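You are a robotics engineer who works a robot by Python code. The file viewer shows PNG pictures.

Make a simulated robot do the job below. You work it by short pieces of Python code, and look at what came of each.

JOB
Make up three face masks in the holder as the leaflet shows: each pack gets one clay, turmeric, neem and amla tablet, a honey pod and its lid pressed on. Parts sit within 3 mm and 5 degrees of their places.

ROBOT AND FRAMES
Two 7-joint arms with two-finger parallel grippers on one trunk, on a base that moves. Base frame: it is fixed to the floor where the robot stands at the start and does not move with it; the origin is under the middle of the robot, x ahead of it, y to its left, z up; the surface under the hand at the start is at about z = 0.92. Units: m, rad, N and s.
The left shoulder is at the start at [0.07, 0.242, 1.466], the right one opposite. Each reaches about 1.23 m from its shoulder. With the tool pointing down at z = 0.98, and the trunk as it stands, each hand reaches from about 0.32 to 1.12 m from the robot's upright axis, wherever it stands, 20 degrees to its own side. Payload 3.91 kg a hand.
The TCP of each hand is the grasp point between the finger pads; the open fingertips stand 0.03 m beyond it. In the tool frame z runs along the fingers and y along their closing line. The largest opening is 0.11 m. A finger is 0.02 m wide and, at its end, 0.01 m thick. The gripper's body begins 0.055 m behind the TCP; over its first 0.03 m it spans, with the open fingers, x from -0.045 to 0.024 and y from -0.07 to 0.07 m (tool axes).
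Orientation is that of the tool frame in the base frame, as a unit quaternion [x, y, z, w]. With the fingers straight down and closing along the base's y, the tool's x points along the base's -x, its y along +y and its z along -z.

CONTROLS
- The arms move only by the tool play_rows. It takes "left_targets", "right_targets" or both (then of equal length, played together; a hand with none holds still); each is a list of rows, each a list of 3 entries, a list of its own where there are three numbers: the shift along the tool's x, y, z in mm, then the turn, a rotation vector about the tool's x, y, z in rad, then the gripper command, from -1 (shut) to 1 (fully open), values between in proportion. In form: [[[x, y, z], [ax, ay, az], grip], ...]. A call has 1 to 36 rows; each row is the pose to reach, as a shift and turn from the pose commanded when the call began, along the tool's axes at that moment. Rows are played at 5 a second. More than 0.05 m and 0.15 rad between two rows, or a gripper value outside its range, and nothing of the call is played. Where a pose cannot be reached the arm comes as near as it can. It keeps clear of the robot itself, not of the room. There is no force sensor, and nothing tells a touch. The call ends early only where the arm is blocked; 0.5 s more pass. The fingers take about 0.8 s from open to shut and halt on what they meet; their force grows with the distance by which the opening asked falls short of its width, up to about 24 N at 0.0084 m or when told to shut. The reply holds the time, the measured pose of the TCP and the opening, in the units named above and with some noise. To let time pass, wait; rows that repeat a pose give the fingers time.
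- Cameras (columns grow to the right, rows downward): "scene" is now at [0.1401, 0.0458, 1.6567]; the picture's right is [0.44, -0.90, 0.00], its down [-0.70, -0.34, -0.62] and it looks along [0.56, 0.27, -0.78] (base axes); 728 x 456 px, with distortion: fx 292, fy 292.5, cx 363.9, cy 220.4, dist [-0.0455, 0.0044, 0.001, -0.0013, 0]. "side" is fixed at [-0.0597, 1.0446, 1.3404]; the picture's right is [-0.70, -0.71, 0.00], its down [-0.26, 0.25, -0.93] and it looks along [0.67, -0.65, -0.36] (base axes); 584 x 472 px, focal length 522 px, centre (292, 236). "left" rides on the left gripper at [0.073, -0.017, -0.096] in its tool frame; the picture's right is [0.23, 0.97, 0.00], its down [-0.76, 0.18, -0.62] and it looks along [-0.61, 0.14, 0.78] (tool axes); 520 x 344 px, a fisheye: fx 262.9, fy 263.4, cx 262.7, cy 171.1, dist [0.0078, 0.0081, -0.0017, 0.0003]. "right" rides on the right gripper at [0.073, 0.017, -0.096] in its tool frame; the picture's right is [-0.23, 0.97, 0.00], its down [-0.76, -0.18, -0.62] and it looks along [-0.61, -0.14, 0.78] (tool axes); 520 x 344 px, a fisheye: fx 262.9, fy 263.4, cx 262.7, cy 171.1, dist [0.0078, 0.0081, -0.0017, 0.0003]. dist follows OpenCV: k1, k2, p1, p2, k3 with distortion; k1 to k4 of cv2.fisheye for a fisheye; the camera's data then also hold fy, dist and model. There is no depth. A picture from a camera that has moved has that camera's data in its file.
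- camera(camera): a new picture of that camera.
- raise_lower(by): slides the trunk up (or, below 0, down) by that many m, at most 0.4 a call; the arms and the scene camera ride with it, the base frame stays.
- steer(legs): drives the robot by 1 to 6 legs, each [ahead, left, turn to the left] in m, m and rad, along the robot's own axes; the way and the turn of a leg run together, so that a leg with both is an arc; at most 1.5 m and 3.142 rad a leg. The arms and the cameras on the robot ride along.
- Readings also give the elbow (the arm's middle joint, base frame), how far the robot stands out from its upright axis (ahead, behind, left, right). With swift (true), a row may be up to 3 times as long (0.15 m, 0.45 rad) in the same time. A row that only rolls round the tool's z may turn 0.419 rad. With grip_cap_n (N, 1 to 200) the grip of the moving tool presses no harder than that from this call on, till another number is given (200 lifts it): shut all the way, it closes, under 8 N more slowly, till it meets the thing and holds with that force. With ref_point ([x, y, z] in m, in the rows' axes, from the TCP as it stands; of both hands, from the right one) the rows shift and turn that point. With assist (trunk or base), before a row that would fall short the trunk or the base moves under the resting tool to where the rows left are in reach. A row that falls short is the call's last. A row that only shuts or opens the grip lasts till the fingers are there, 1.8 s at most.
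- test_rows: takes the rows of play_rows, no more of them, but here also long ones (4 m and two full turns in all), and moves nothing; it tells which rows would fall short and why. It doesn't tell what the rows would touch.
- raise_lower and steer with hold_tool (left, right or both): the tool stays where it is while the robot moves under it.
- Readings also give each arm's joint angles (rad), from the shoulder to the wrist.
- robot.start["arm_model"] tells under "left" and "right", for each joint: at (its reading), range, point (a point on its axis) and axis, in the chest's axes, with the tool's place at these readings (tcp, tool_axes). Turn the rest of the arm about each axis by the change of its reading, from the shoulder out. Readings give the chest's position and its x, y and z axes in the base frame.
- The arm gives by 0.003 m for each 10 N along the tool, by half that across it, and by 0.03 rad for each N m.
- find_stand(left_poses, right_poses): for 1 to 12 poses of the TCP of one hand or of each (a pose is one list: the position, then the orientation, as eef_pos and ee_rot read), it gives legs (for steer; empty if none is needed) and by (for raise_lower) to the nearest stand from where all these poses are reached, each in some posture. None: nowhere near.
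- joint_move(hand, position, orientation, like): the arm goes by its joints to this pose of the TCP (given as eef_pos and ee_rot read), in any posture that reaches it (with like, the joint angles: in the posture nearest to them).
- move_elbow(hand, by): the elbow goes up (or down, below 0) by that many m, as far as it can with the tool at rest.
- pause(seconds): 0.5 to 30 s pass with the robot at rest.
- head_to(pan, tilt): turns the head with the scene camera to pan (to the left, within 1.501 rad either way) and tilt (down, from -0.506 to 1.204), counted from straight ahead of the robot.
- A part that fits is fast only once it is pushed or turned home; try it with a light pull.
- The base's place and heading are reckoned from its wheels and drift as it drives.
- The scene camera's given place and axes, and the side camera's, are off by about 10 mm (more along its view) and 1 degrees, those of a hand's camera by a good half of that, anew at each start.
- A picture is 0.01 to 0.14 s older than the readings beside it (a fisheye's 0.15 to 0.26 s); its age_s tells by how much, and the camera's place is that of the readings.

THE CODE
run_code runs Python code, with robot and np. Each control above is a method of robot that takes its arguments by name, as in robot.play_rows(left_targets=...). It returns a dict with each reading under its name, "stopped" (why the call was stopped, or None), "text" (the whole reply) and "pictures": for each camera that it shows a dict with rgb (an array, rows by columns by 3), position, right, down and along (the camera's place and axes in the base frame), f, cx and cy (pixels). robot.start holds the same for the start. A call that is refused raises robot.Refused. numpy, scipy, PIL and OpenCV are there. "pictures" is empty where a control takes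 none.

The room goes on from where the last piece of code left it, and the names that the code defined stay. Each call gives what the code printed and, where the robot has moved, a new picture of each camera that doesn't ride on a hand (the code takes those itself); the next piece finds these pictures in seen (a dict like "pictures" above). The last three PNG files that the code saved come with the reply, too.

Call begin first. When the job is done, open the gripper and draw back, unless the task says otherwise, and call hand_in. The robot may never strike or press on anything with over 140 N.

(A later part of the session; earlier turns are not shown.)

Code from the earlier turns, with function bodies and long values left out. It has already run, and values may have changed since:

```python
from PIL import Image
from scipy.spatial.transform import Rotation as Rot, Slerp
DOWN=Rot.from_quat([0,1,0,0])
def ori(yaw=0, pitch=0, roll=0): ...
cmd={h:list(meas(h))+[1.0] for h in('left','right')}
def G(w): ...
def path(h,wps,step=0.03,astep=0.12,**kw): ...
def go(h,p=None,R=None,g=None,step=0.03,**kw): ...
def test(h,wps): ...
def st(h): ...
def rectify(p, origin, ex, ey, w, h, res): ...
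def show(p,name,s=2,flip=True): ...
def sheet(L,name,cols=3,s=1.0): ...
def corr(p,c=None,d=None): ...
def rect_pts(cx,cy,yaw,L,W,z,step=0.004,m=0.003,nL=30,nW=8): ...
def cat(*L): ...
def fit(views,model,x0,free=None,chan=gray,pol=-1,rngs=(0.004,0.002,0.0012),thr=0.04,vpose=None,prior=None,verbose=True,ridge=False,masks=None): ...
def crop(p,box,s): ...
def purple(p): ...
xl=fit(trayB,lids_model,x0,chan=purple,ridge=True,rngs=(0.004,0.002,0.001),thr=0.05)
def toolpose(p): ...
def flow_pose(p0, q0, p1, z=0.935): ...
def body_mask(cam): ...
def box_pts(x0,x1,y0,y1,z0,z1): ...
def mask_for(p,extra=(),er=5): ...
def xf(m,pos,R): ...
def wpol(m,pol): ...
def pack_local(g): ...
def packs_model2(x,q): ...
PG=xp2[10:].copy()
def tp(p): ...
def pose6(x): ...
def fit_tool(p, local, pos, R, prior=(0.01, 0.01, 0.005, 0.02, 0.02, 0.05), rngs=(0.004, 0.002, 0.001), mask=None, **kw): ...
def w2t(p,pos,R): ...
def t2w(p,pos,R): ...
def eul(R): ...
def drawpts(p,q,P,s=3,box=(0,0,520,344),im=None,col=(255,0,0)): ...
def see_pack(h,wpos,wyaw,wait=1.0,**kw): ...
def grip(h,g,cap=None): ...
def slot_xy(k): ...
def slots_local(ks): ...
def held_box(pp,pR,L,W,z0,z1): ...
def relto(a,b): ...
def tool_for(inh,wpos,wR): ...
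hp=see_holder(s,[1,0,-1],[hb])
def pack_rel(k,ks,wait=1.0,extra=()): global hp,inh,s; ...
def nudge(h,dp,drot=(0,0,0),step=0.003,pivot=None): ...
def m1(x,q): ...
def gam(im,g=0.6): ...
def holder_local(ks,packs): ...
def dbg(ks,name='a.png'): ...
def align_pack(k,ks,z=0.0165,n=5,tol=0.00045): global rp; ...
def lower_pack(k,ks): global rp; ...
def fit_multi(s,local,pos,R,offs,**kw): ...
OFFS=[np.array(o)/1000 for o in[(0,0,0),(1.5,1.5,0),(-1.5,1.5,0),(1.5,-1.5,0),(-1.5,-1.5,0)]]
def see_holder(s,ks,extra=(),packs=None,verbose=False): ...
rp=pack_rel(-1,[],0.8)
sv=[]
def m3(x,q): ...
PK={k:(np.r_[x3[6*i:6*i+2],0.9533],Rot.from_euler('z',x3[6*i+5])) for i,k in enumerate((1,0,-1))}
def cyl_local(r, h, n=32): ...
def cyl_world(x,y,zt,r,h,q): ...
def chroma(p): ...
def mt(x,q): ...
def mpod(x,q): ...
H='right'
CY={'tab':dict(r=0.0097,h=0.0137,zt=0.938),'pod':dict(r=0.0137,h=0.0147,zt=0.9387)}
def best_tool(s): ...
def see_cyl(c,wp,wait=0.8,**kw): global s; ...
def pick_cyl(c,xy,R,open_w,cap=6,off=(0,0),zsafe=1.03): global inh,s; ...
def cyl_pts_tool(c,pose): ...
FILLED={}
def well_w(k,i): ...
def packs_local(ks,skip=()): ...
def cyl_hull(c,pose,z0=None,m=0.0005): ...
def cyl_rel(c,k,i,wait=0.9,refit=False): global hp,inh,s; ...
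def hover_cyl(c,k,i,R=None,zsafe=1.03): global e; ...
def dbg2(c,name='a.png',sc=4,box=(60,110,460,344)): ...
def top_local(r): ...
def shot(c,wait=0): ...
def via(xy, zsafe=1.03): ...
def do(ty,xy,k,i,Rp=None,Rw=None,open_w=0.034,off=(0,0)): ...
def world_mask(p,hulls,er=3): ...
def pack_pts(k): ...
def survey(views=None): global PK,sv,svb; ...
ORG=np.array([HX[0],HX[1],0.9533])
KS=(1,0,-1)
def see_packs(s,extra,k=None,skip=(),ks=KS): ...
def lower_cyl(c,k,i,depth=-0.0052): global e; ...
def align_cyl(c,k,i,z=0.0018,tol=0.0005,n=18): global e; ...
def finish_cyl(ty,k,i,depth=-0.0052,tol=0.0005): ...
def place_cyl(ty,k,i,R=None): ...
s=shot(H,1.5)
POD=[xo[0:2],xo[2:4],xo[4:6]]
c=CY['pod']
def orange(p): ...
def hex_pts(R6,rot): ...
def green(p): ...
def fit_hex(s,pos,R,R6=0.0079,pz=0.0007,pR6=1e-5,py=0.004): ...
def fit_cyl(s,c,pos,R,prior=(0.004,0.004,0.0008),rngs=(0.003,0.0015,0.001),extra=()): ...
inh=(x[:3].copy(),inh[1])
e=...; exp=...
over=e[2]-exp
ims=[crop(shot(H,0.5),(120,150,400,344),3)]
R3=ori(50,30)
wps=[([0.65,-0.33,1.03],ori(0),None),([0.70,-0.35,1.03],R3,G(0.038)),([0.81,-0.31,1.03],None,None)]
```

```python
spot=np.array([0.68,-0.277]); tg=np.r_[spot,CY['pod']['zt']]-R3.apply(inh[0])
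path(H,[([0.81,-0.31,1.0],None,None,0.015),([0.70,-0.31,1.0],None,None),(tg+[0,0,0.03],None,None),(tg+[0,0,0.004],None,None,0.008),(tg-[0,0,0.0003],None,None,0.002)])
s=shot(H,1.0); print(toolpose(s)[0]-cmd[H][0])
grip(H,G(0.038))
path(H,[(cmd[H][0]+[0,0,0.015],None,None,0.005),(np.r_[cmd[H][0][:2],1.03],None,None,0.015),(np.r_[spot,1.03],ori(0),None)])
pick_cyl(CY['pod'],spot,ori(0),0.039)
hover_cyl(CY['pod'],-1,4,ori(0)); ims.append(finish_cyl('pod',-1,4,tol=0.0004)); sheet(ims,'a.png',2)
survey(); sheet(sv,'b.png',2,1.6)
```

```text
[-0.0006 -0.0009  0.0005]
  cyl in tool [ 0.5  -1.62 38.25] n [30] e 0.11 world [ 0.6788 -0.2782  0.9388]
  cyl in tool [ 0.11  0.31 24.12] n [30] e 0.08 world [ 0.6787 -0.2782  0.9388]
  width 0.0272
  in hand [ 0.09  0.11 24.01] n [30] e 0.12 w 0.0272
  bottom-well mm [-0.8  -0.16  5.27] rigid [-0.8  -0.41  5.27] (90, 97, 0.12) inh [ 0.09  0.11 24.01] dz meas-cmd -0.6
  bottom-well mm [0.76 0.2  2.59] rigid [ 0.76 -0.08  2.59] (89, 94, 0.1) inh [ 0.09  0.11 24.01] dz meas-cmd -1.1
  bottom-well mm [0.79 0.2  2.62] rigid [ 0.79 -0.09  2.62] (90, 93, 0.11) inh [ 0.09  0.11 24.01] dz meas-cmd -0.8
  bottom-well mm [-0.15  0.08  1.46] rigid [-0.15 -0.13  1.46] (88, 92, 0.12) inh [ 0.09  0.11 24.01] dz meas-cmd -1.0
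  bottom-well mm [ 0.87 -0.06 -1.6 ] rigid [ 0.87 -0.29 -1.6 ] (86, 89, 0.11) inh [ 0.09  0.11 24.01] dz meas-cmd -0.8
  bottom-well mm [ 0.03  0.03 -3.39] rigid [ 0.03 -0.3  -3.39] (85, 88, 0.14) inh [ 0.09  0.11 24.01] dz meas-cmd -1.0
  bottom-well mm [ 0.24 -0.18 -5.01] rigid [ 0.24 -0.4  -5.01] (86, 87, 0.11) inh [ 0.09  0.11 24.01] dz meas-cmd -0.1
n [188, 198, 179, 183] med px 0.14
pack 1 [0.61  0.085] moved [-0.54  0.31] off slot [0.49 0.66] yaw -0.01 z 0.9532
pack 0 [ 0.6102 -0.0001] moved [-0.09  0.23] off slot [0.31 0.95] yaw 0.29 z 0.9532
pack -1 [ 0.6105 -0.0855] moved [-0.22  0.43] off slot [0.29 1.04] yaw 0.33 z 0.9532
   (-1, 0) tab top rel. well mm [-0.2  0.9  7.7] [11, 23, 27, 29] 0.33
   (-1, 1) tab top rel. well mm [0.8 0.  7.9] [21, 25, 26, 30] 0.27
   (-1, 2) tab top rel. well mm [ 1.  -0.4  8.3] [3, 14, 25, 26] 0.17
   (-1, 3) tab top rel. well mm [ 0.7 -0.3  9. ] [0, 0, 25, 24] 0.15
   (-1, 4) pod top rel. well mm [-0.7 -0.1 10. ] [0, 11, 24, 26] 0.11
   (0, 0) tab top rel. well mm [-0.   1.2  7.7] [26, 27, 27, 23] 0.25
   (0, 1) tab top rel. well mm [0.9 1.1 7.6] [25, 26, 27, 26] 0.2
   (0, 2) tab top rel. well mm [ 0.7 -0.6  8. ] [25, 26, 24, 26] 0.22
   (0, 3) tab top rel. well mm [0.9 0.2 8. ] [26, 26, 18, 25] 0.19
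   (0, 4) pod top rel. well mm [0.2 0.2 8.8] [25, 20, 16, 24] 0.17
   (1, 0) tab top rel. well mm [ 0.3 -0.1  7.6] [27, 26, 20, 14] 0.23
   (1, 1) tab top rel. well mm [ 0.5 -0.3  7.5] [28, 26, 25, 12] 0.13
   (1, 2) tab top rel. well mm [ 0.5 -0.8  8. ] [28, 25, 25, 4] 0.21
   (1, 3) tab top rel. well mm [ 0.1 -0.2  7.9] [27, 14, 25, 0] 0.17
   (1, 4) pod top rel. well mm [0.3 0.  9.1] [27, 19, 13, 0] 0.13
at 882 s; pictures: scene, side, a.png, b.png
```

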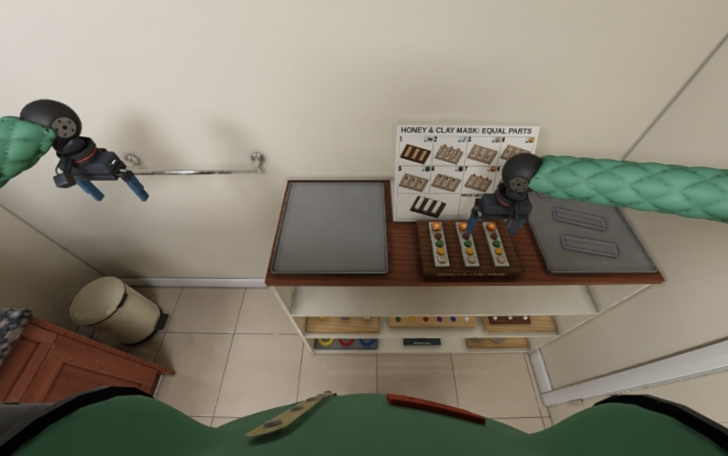

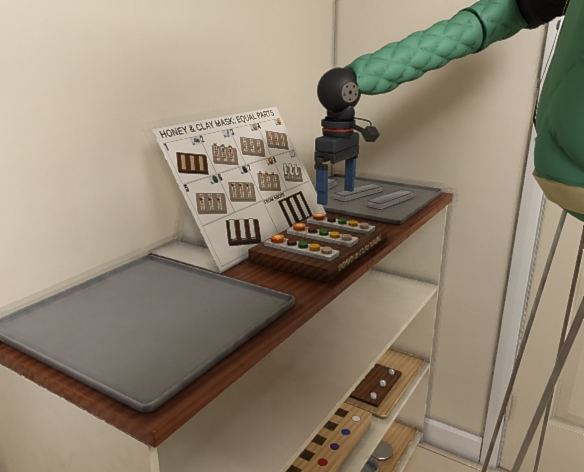

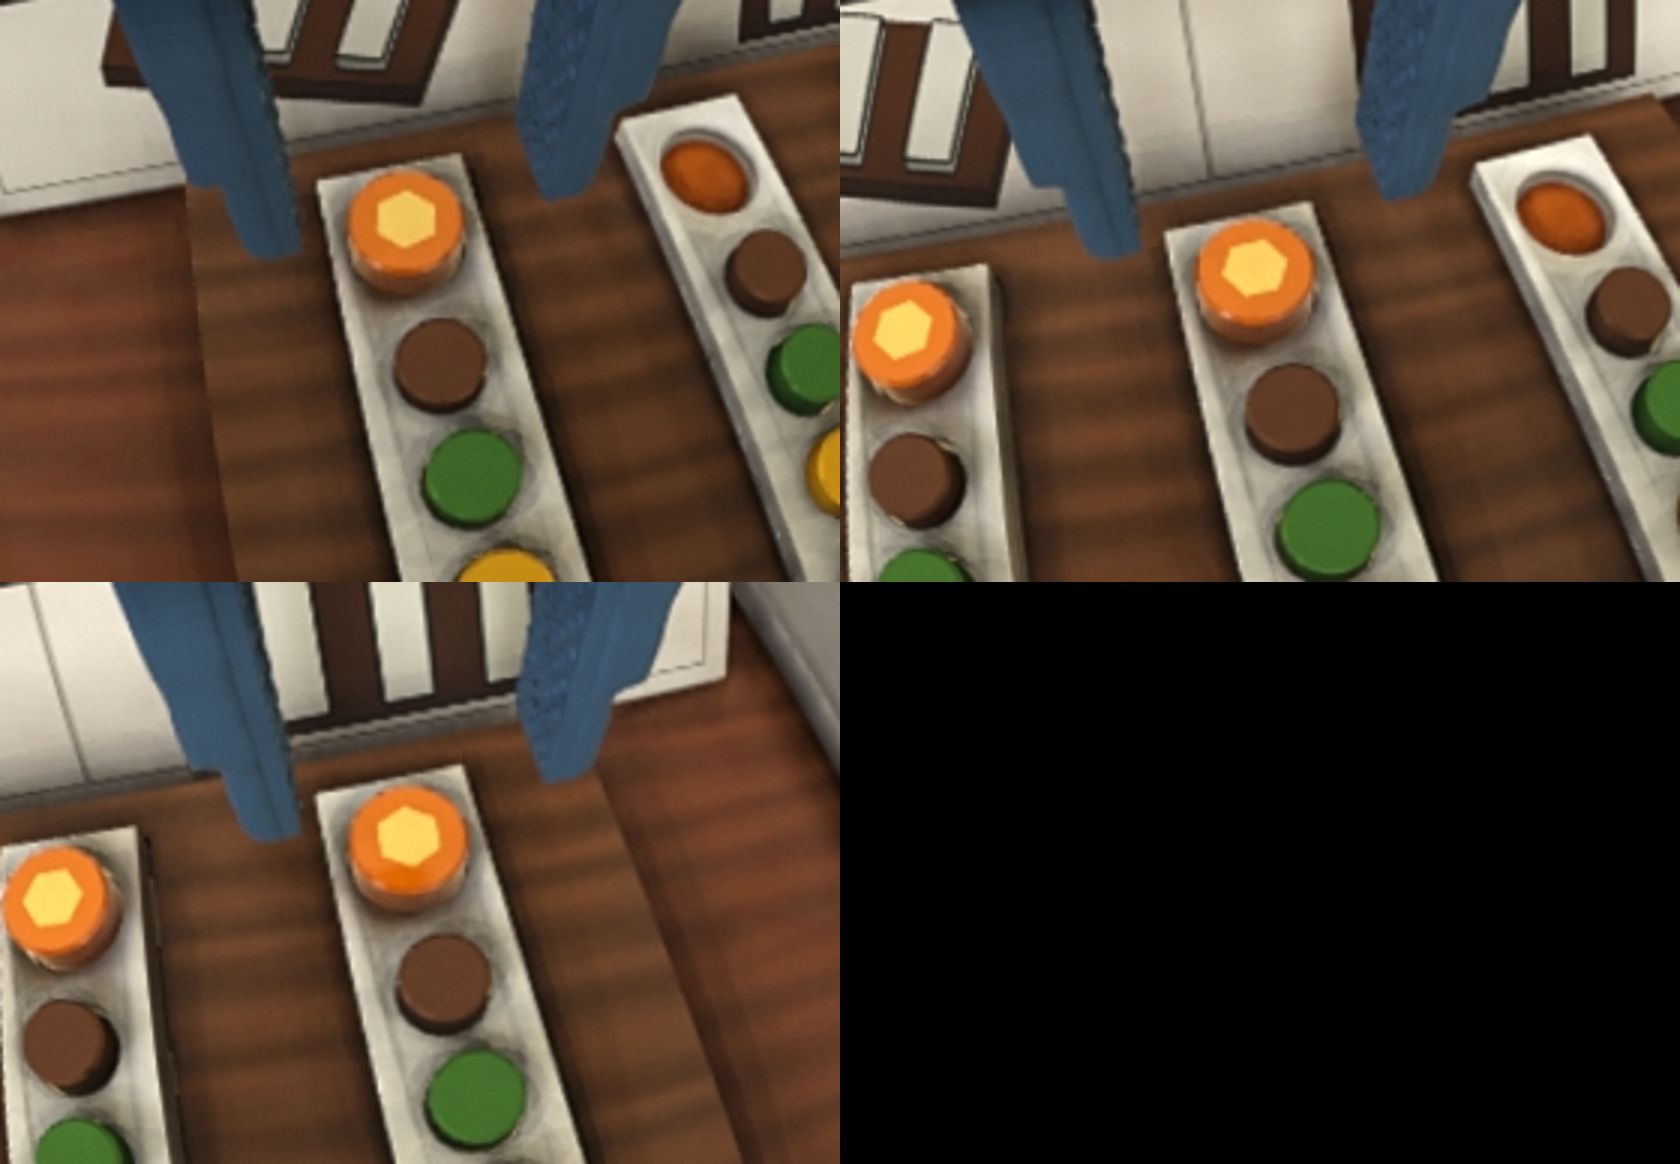

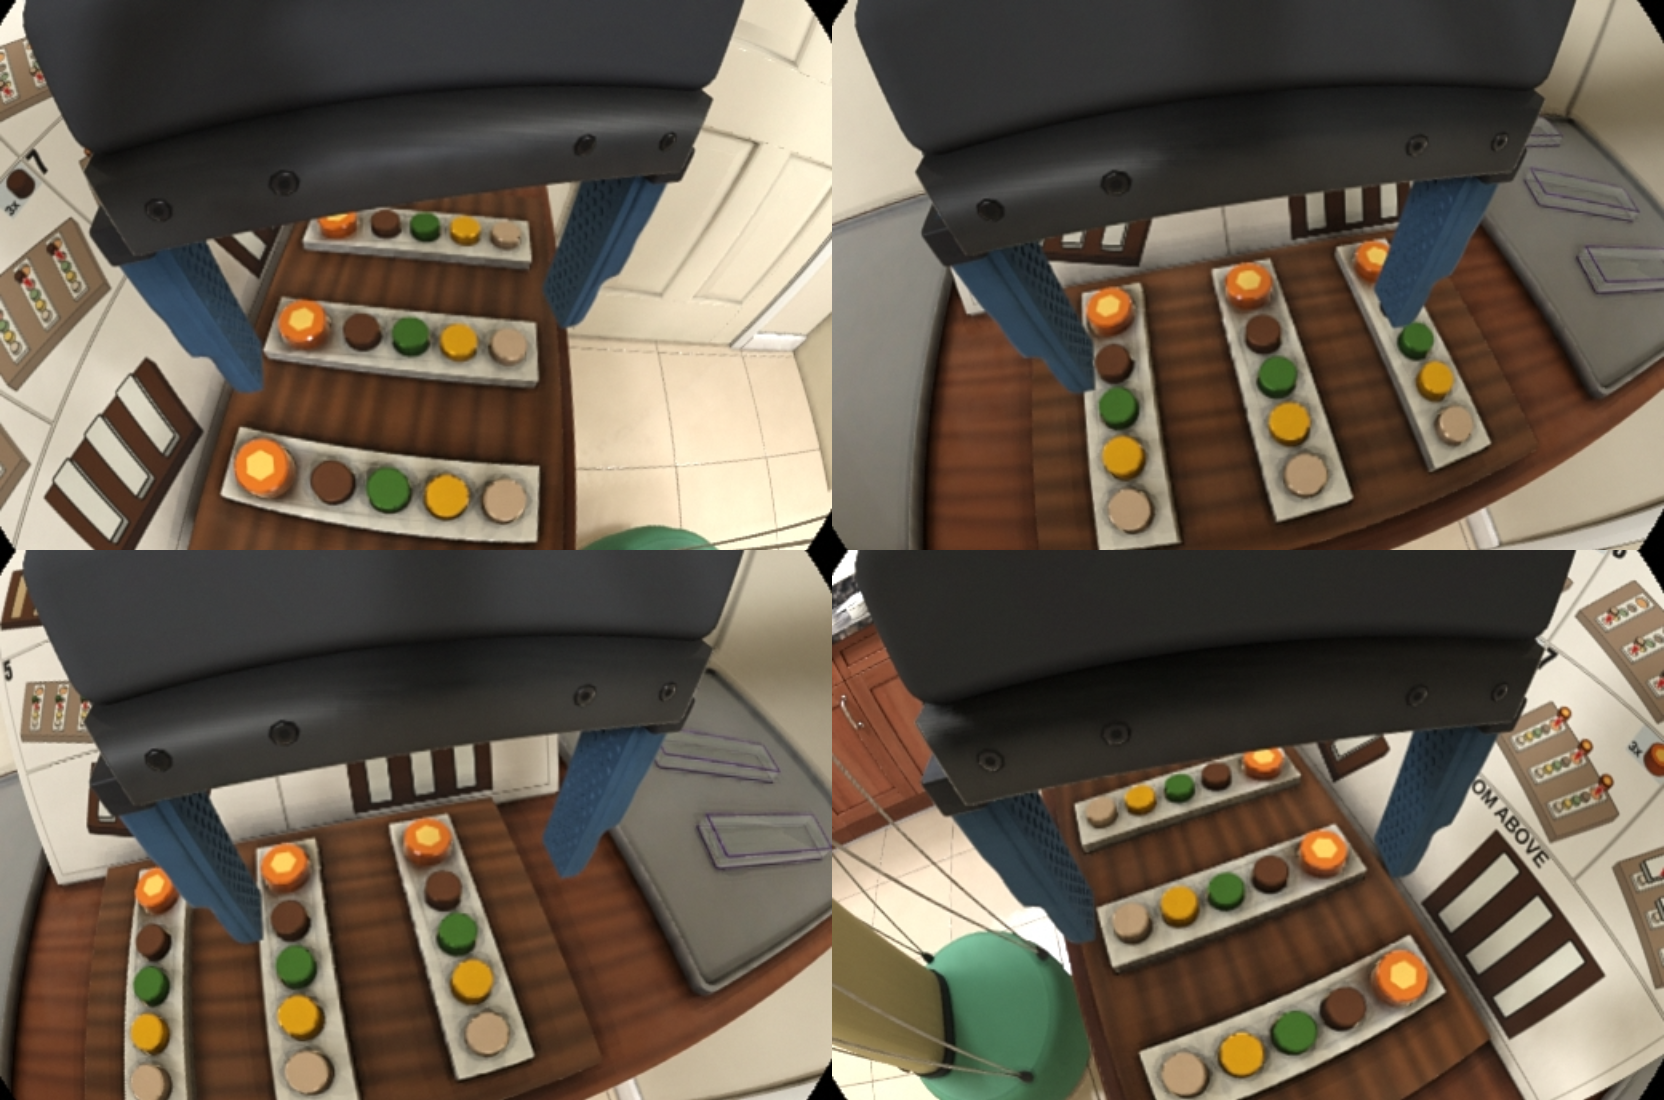

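```python
ob=[]
for p,o in [([0.61,-0.13,1.0],(90,35)),([0.61,-0.04,1.0],(90,25)),([0.61,0.045,1.0],(90,25))]:
    if len(ob)==0: go(H,[0.61,-0.13,1.05],ori(*o),1)
    go(H,p,ori(*o),1); ob.append(shot(H,1.5))
ims=[]
for p,k in zip(ob,(-1,0,1)):
    im=rectify(corr(p),PK[k][0]+[0,0,0.004],PK[k][1].apply([1,0,0]),[0,0,-1],0.18,0.05,0.0001); ims.append(im)
Image.fromarray(np.vstack(ims)).save('a.png')
path(H,[([0.61,0.045,1.05],None,None),([0.61,-0.30,1.05],None,None),([0.66,-0.40,1.03],ori(0,35),None),([0.60,-0.395,0.985],ori(-12,35),None)])
lv=[shot(H,1.5)]; show(lv[0],'b.png',3)
```

```text
at 902 s; pictures: scene, side, a.png, b.png
```

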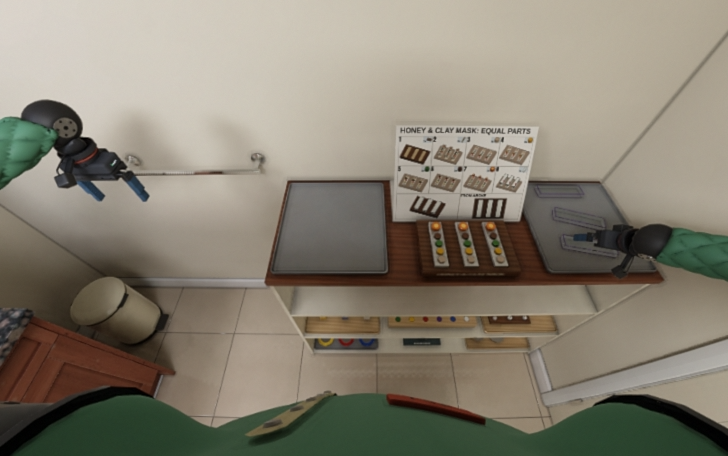

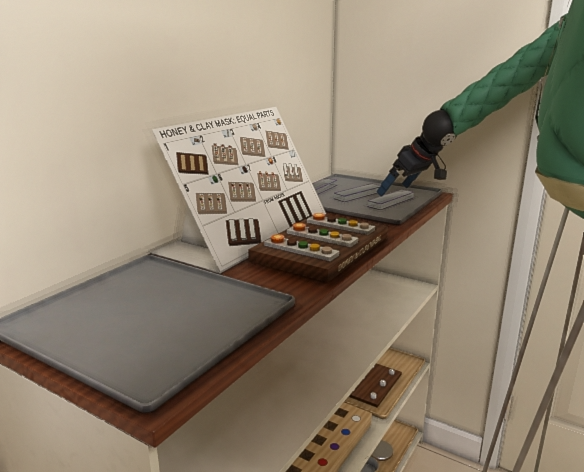

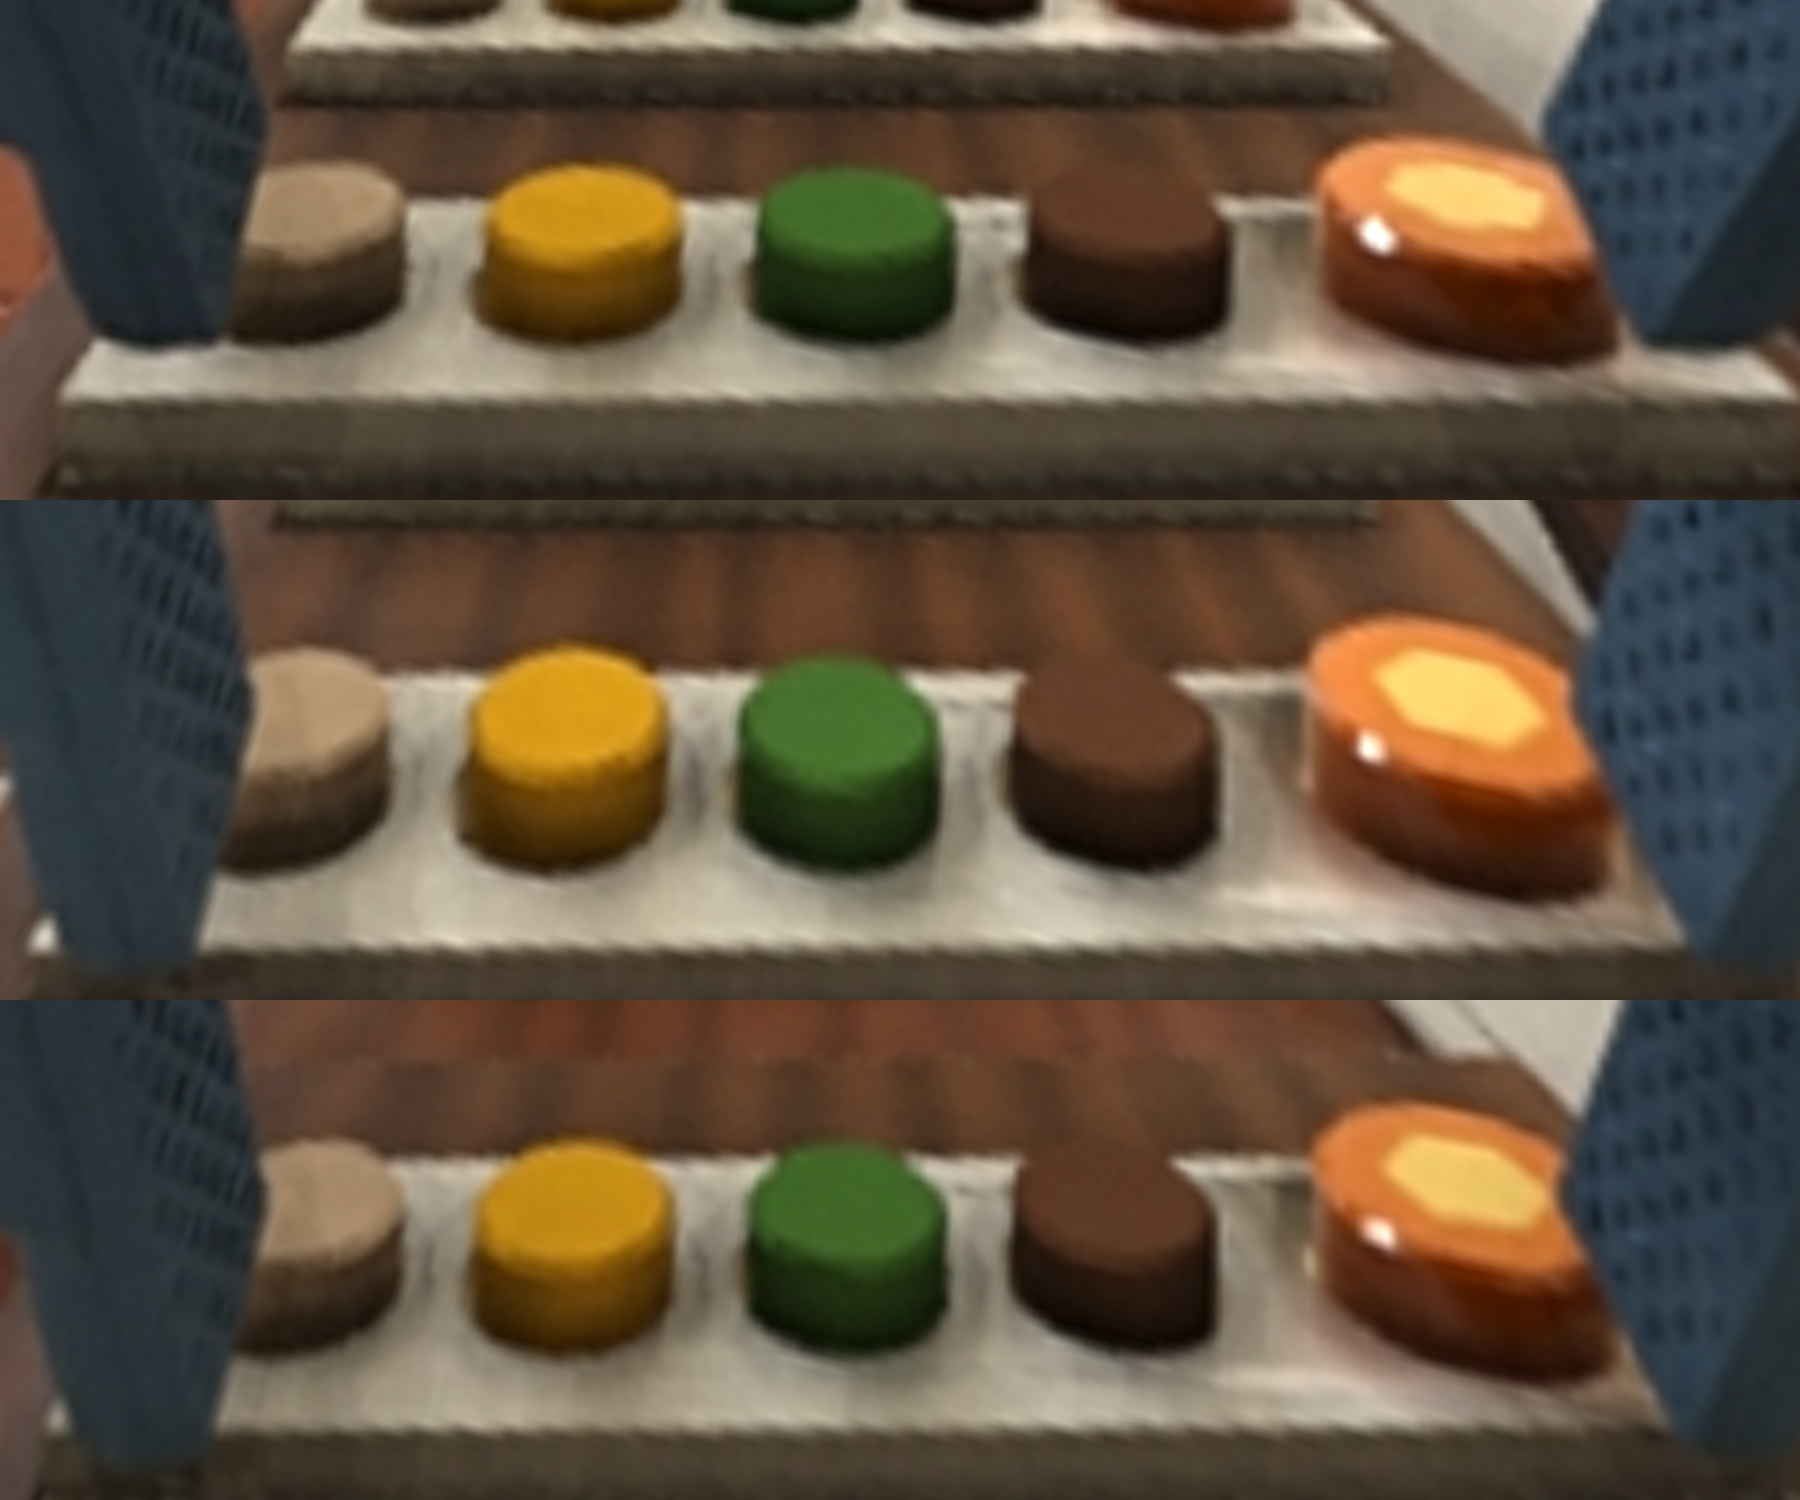

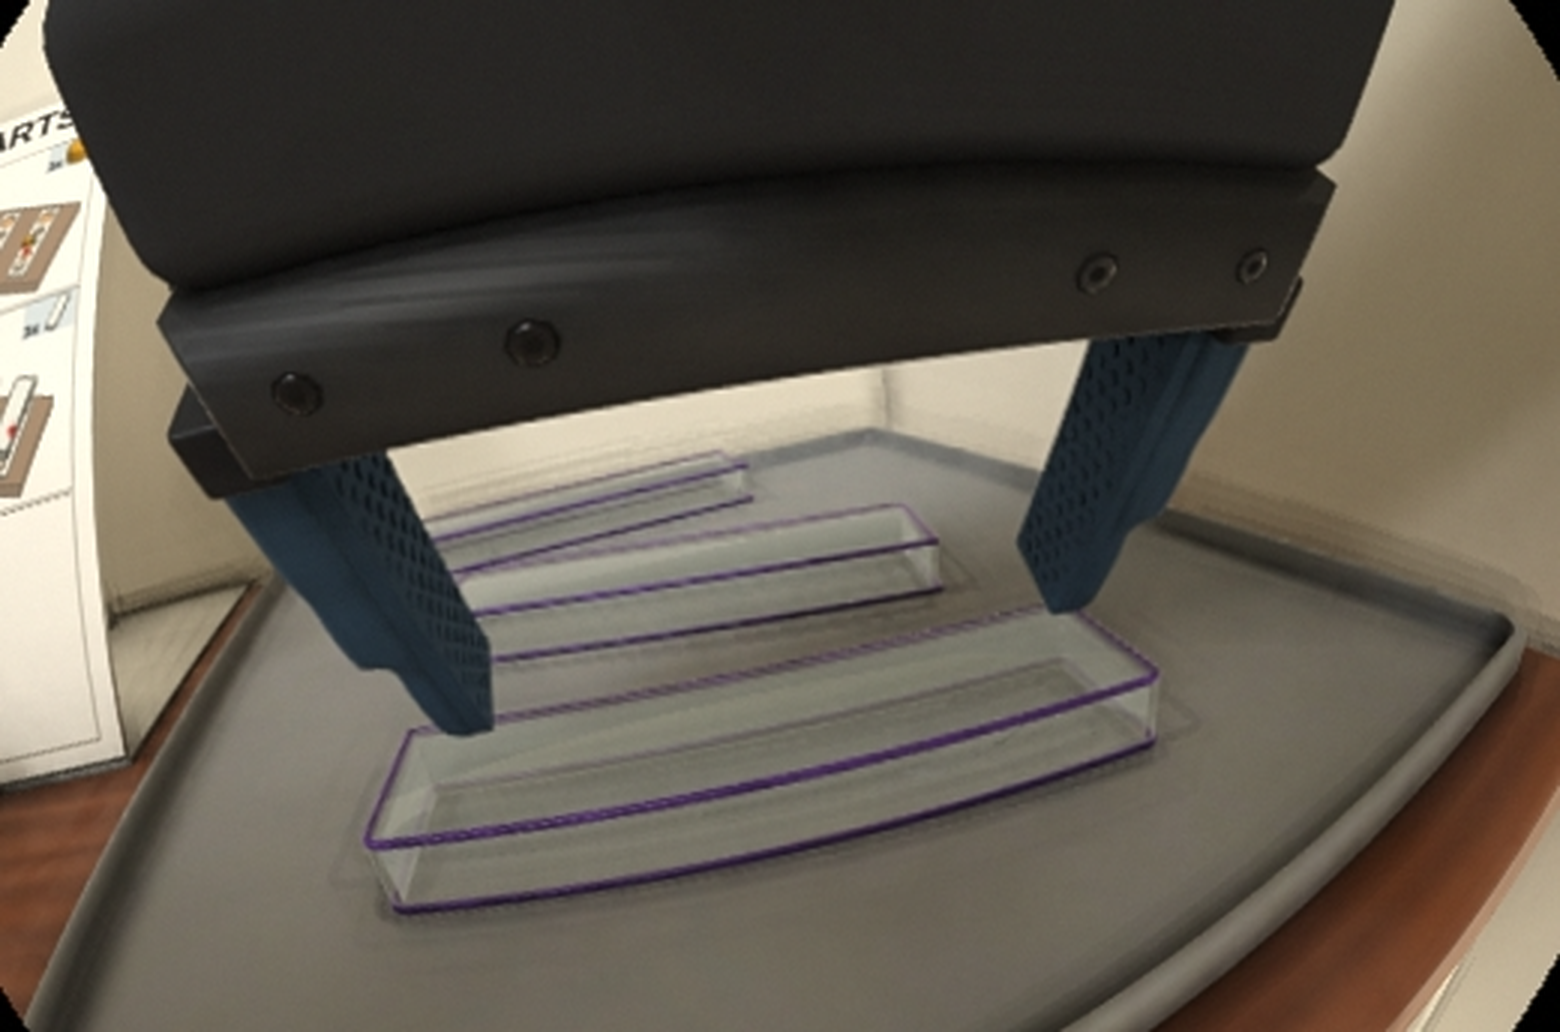

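```python
path(H,[([0.60,-0.395,1.06],None,None,0.015),([0.62,-0.40,1.06],ori(78),None)]); lv.append(shot(H,1.5))
go(H,[0.73,-0.41,1.06],ori(78)); lv.append(shot(H,1.5))
go(H,[0.75,-0.39,1.06],ori(0)); lv.append(shot(H,1.5))
def lid_local(L,W,h):
    def f(cam):
        top=rect_pts(0,0,0,L,W,0,m=0.005,nL=40,nW=10); P,N,T=rect_pts(0,0,0,L,W,-h,m=0.005,nL=40,nW=10)
        # apparent gap between the two rims, in the top plane
        Pt=top[0]; Pp=cam+(P-cam)*(cam[2]/(cam[2]+h)); gap=((Pp-Pt)*N).sum(1)
        near=gap>0.003
        return cat(top,(P[near],N[near],T[near]))
    return f
def lids_model2(x,q):
    out=[]
    for i in range(3):
        R=Rot.from_euler('z',x[3*i+2]); c0=np.r_[x[3*i:3*i+2],x[11]]
        m=lid_local(x[9],x[10],x[12])(R.inv().apply(lids_model2.cam[q['id']]*np.ones(3)-c0*0-np.r_[xl[3*i:3*i+2],0.94]))
        out.append(xf(m,c0,R))
    return cat(*out)
def lids_model2(x,q):
    out=[]
    for i in range(3):
        R=Rot.from_euler('z',x[3*i+2]); c0=np.r_[x[3*i:3*i+2],x[11]]
        top=rect_pts(0,0,0,x[9],x[10],0,m=0.005,nL=40,nW=10); bot=rect_pts(0,0,0,x[9],x[10],-x[12],m=0.005,nL=40,nW=10)
        R0=Rot.from_euler('z',xl[3*i+2]); cam=R0.inv().apply(LC[q['id']]-np.r_[xl[3*i:3*i+2],0.94]); t0=rect_pts(0,0,0,0.1586,0.0422,0,m=0.005,nL=40,nW=10)
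        gap=((cam-t0[0])*t0[1]).sum(1)*0.0155/(cam[2]+0.0155)
        a=np.abs(gap)>0.002; b=gap>0.003
        out.append(xf(cat(tuple(v[a] for v in top),tuple(v[b] for v in bot)),c0,R))
    return cat(*out)
LC={p['id']:corr(p)['position'] for p in lv}
xl2=fit(lv,lids_model2,np.r_[xl,0.0155],chan=purple,ridge=True,rngs=(0.003,0.0015,0.001),thr=0.05,vpose=(0.0007,0.0015),masks=[mask_for(p) for p in lv]); print(xl2,np.degrees(xl2[[2,5,8]]))
q=corr(lv[1],None,fit.D[1]); Image.fromarray(drawpts(lv[1],q,lids_model2(xl2,q)[0])).save('a.png')
```

```text
n [272, 238, 201, 238] med px 0.14
[ 0.614  -0.3938  1.3629  0.7199 -0.4073  1.2756  0.8439 -0.3904  1.5751  0.1578  0.0421  0.9401  0.0167] [78.0873 73.0885 90.2438]
at 915 s; pictures: scene, side, a.png
```

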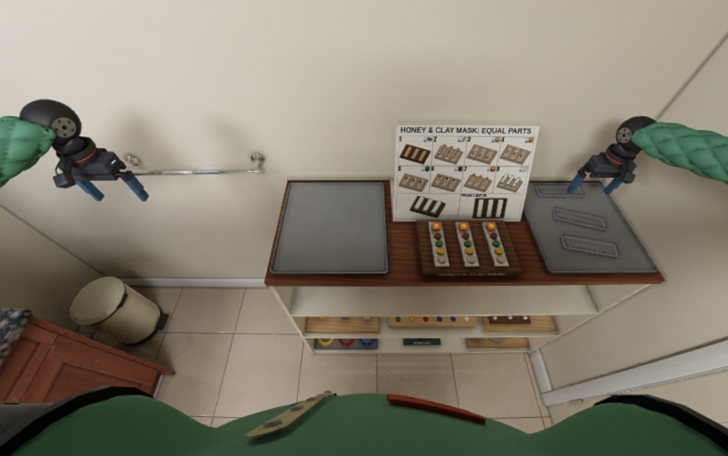

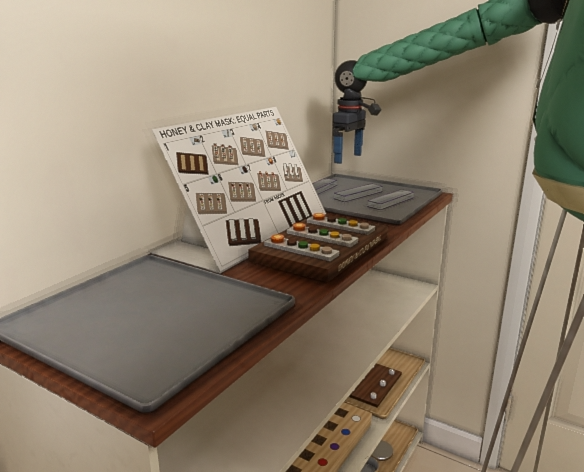

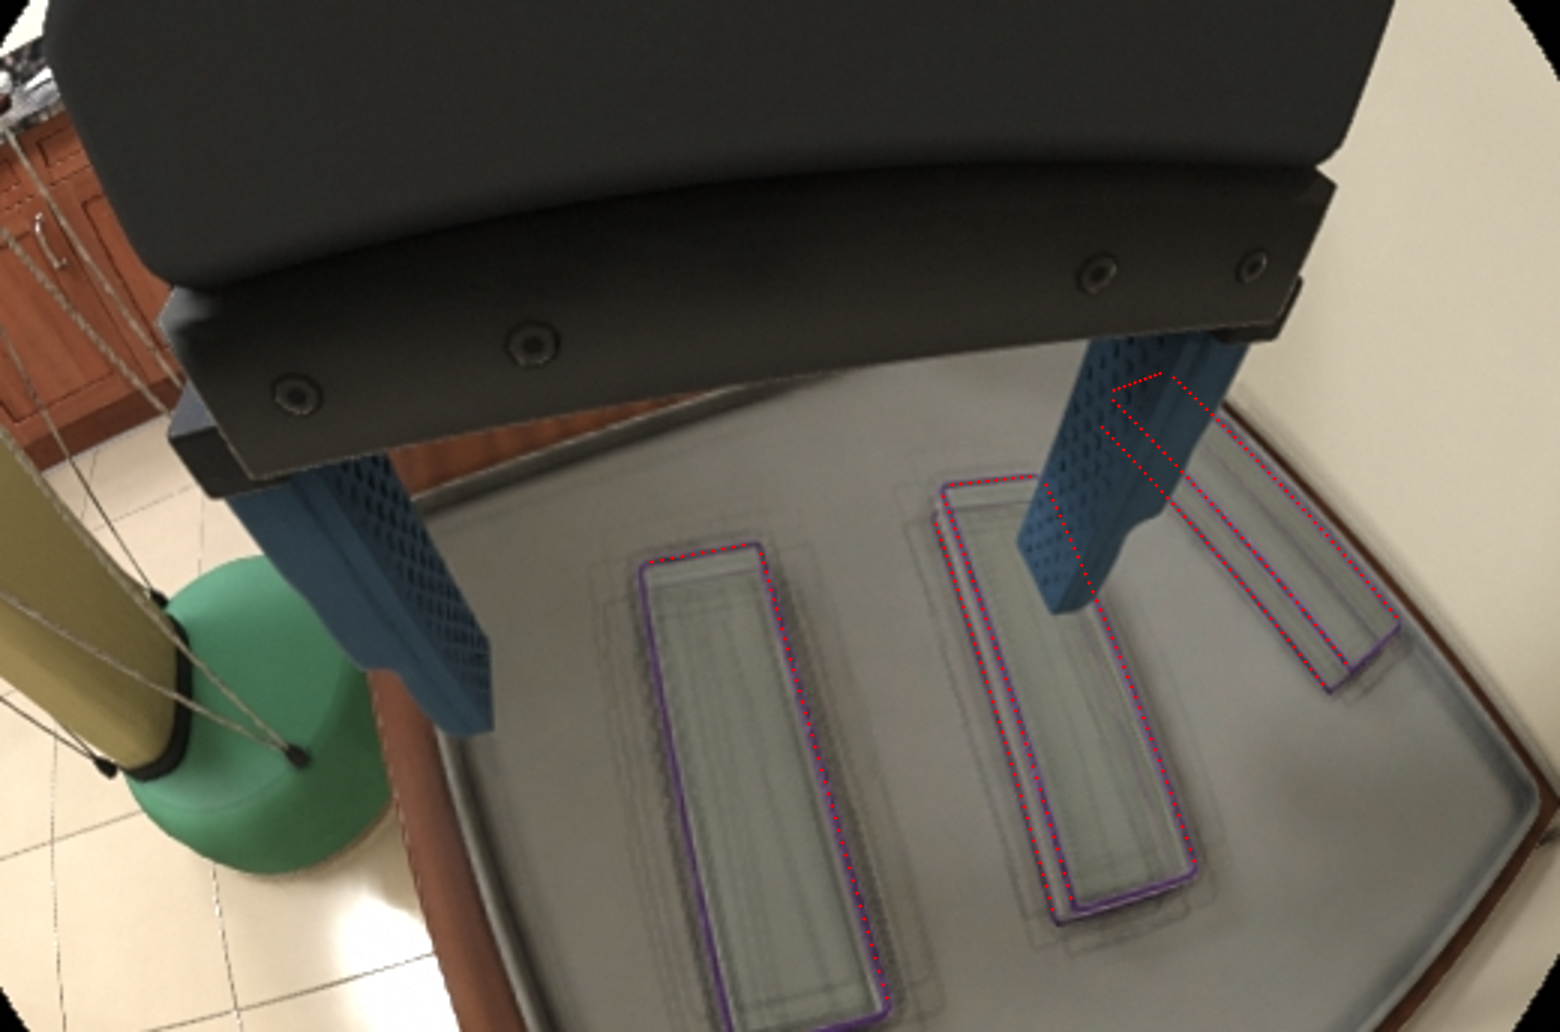

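```python
LL,LW,LH=0.1582,0.0421,0.0165
LTOP=rect_pts(0,0,0,LL,LW,0,m=0.005,nL=50,nW=14)
def fit_lid(s,pos,R,prior=(0.004,0.004,0.002,0.004,0.006,0.03),rngs=(0.003,0.0015,0.001),extra=()):
    return fit_tool(s,LTOP,pos,R,prior=prior,rngs=rngs,mask=mask_for(s,extra,1),chan=purple,ridge=True,thr=0.05,verbose=False)
def see_lid(wp,wR,wait=1.0):
    global s
    s=shot(H,wait); t,R=best_tool(s); r=fit_lid(s,R.inv().apply(wp-t),R.inv()*wR)
    print('  lid in tool',(r[0]*1000).round(2),eul(DOWN*r[1]),'n',fit.n,round(fit.e,2),'world',(t+R.apply(r[0])).round(4)); return r
def pick_lid(i,want=(-0.005,0,0.021),open_w=0.054):
    global inh,s
    wp=np.r_[xl2[3*i:3*i+2],0.940]; wR=Rot.from_euler('z',xl2[3*i+2]); R=wR*DOWN; want=np.array(want); tg=wp-R.apply(want)
    path(H,[(np.r_[tg[:2],1.03],R,G(open_w)),(tg+[0,0,0.03],None,None,0.012)])
    r=see_lid(wp,wR,1.3); pick_lid.hi=(s,r)
    go(H,cmd[H][0]+R.apply(r[0]-want)+[0,0,0.003],step=0.006); r=see_lid(wp,wR)
    go(H,cmd[H][0]+R.apply(r[0]-want)*0.8,step=0.003); r=see_lid(wp,wR)
    w=grip(H,-1,10); print('  width',w); assert 0.040<w<0.047
    path(H,[(cmd[H][0]+[0,0,0.015],None,None,0.005),(np.r_[cmd[H][0][:2],1.03],None,None,0.015)])
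    s=shot(H,0.8); inh=fit_lid(s,np.array([r[0][0],0.0002,r[0][2]]),r[1],prior=(0.002,0.001,0.001,0.004,0.006,0.02))
    print('  in hand',(inh[0]*1000).round(2),eul(DOWN*inh[1]),fit.n,round(fit.e,2),s['w'])
go(H,[0.64,-0.40,1.05],ori(78))
pick_lid(0)
Image.fromarray(drawpts(s,tp(s),xf(LTOP,*inh)[0],5,(140,110,400,344))).save('a.png')
```

```text
lid in tool [-4.27 -1.11 50.02] [-0.02 -0.02 -0.18] n [104] 0.01 world [ 0.6138 -0.3943  0.9406]
  lid in tool [-5.98 -0.39 24.22] [ 0.26  0.08 -0.16] n [90] 0.02 world [ 0.6144 -0.3939  0.9408]
  lid in tool [-5.35 -0.38 21.71] [ 0.17  0.04 -0.15] n [80] 0.08 world [ 0.6146 -0.3946  0.9404]
  width 0.0425
  in hand [-4.72  0.08 21.99] [ 0.17  0.07 -0.14] [54] 0.02 0.0425
at 930 s; pictures: scene, side, a.png
```

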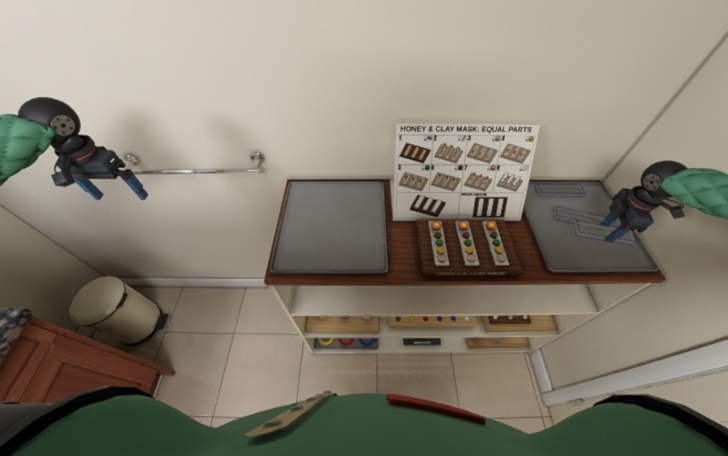

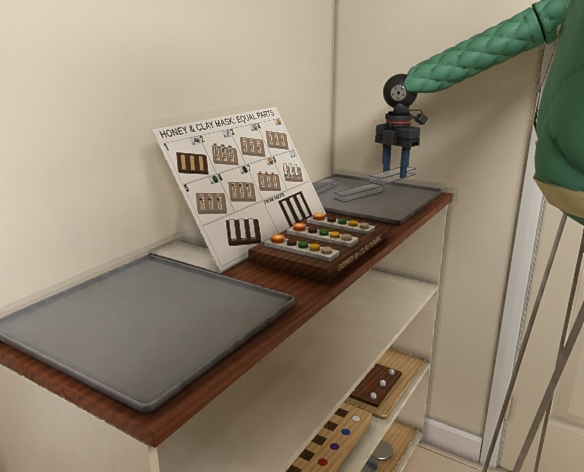

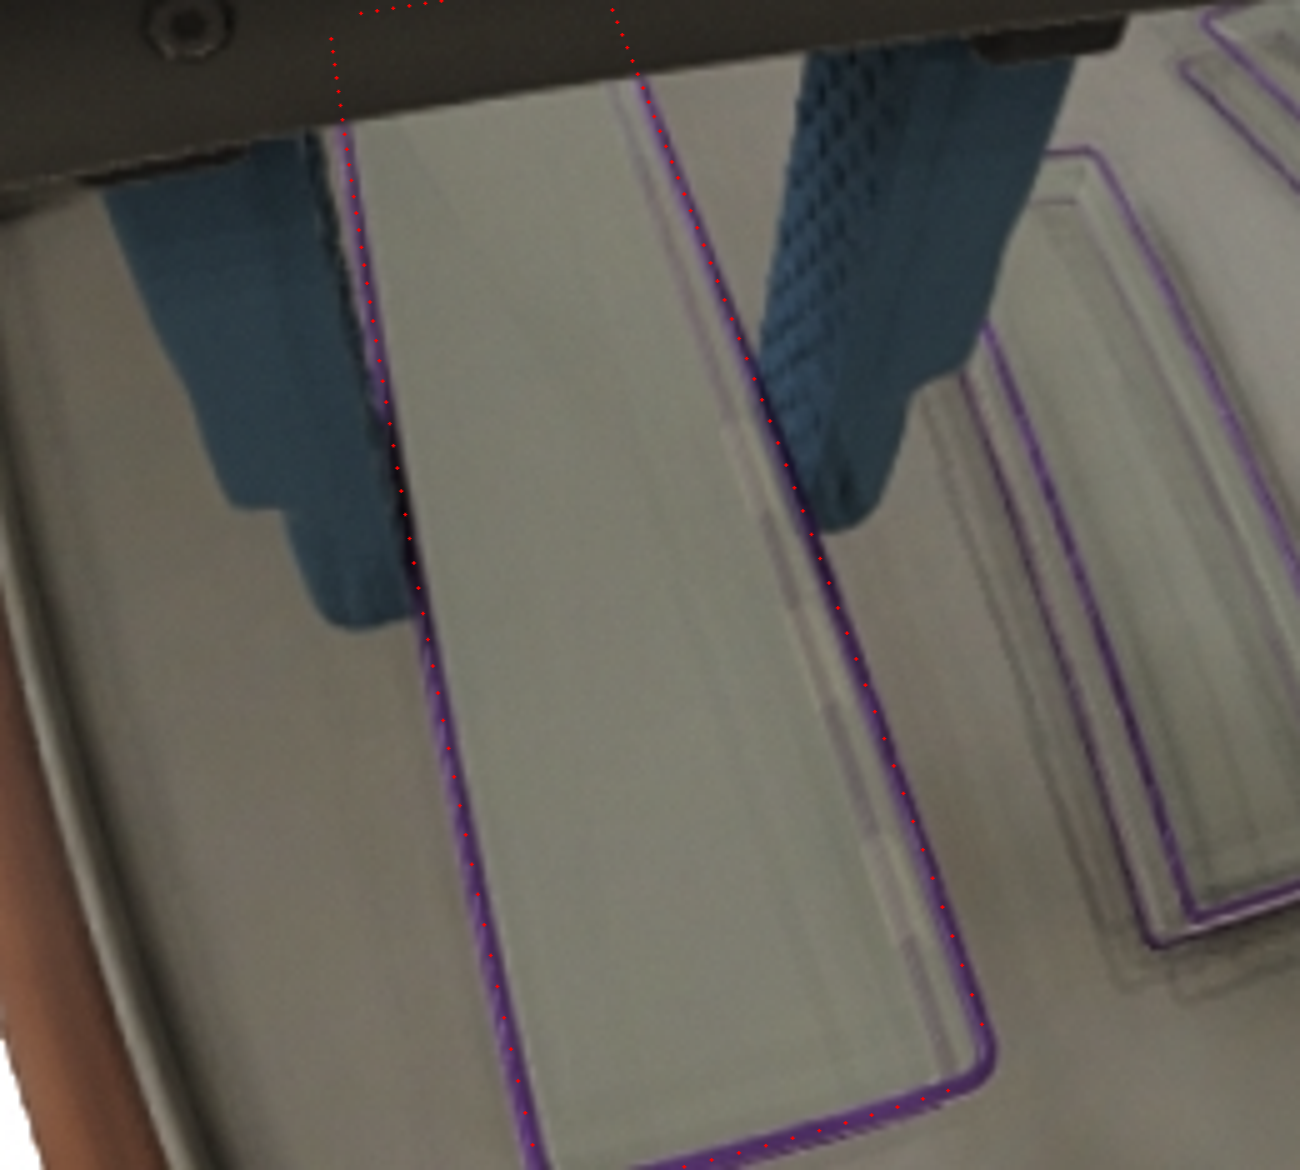

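```python
LIDS={}
def content_hulls(t,R): return [cyl_hull(CY[ty],(R.inv().apply(well_w(*ki)+[0,0,CY[ty]['h']-0.005]-t),R.inv()),-CY[ty]['h']+0.005,0.0015) for ki,ty in FILLED.items()]
def outline(k,nW=16): return wpol(rect_pts(0,0,0,PG[0],PG[1],0,nL=40,nW=nW,m=0.002),-1)
def see_ref(s,ks,extra):
    t,R=best_tool(s); m=mask_for(s,list(extra)+content_hulls(t,R),3); see_ref.mask=m
    loc=cat(*[xf(outline(k),PK[k][0]-ORG,PK[k][1]) for k in ks]); see_ref.loc=loc
    return fit_multi(s,loc,R.inv().apply(ORG-t),R.inv(),OFFS,mask=m,prior=(0.003,0.003,0.0012,0.003,0.003,0.01),rngs=(0.003,0.0015,0.001))
def lid_rel(k,ks,wait=1.0,refit=True):
    global s,hp,inh,rp
    s=shot(H,wait)
    if refit: li=fit_lid(s,*inh,prior=(0.001,0.0007,0.0005,0.002,0.003,0.01),rngs=(0.0015,0.001))
    else: li=inh
    hp=see_ref(s,ks,[held_box(*inh,LL+0.003,LW+0.003,-LH,0.001)]); n=fit.n[0]
    pk=(hp[0]+hp[1].apply(PK[k][0]-ORG),hp[1]*PK[k][1]); rp=relto(inh,pk); r2=relto(li,pk)
    print('  lid-pack mm',(rp[0]*1000).round(2),eul(rp[1]),'| refit',(r2[0]*1000).round(2),eul(r2[1]),'n',n,'dz',round((toolpose(s)[0][2]-cmd[H][0][2])*1000,1))
    lid_rel.li=li
    return rp
def dbg3(name='a.png'):
    im=drawpts(s,tp(s),xf(LTOP,*inh)[0]); im=drawpts(s,tp(s),xf(cat(*[xf(outline(k),PK[k][0]-ORG,PK[k][1]) for k in KS]),*hp)[0],im=im,col=(0,0,255)); Image.fromarray(im).save(name)
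def hover_lid(k,z=0.032):
    tpos,tR=tool_for(inh,PK[k][0]+[0,0,z],PK[k][1])
    path(H,[([0.62,-0.33,1.05],None,None),([0.605,-0.15,1.05],ori(0),None),(np.r_[tpos[:2],1.04],tR,None),(tpos,None,None,0.01)],step=0.025)
hover_lid(0)
rp=lid_rel(0,(1,-1),1.5); dbg3()
```

```text
lid-pack mm [-0.45  0.74 29.64] [0.36 0.04 0.05] | refit [-0.52  0.74 29.99] [ 0.35  0.06 -0.04] n 116 dz -1.7
at 938 s; pictures: scene, side, a.png
```

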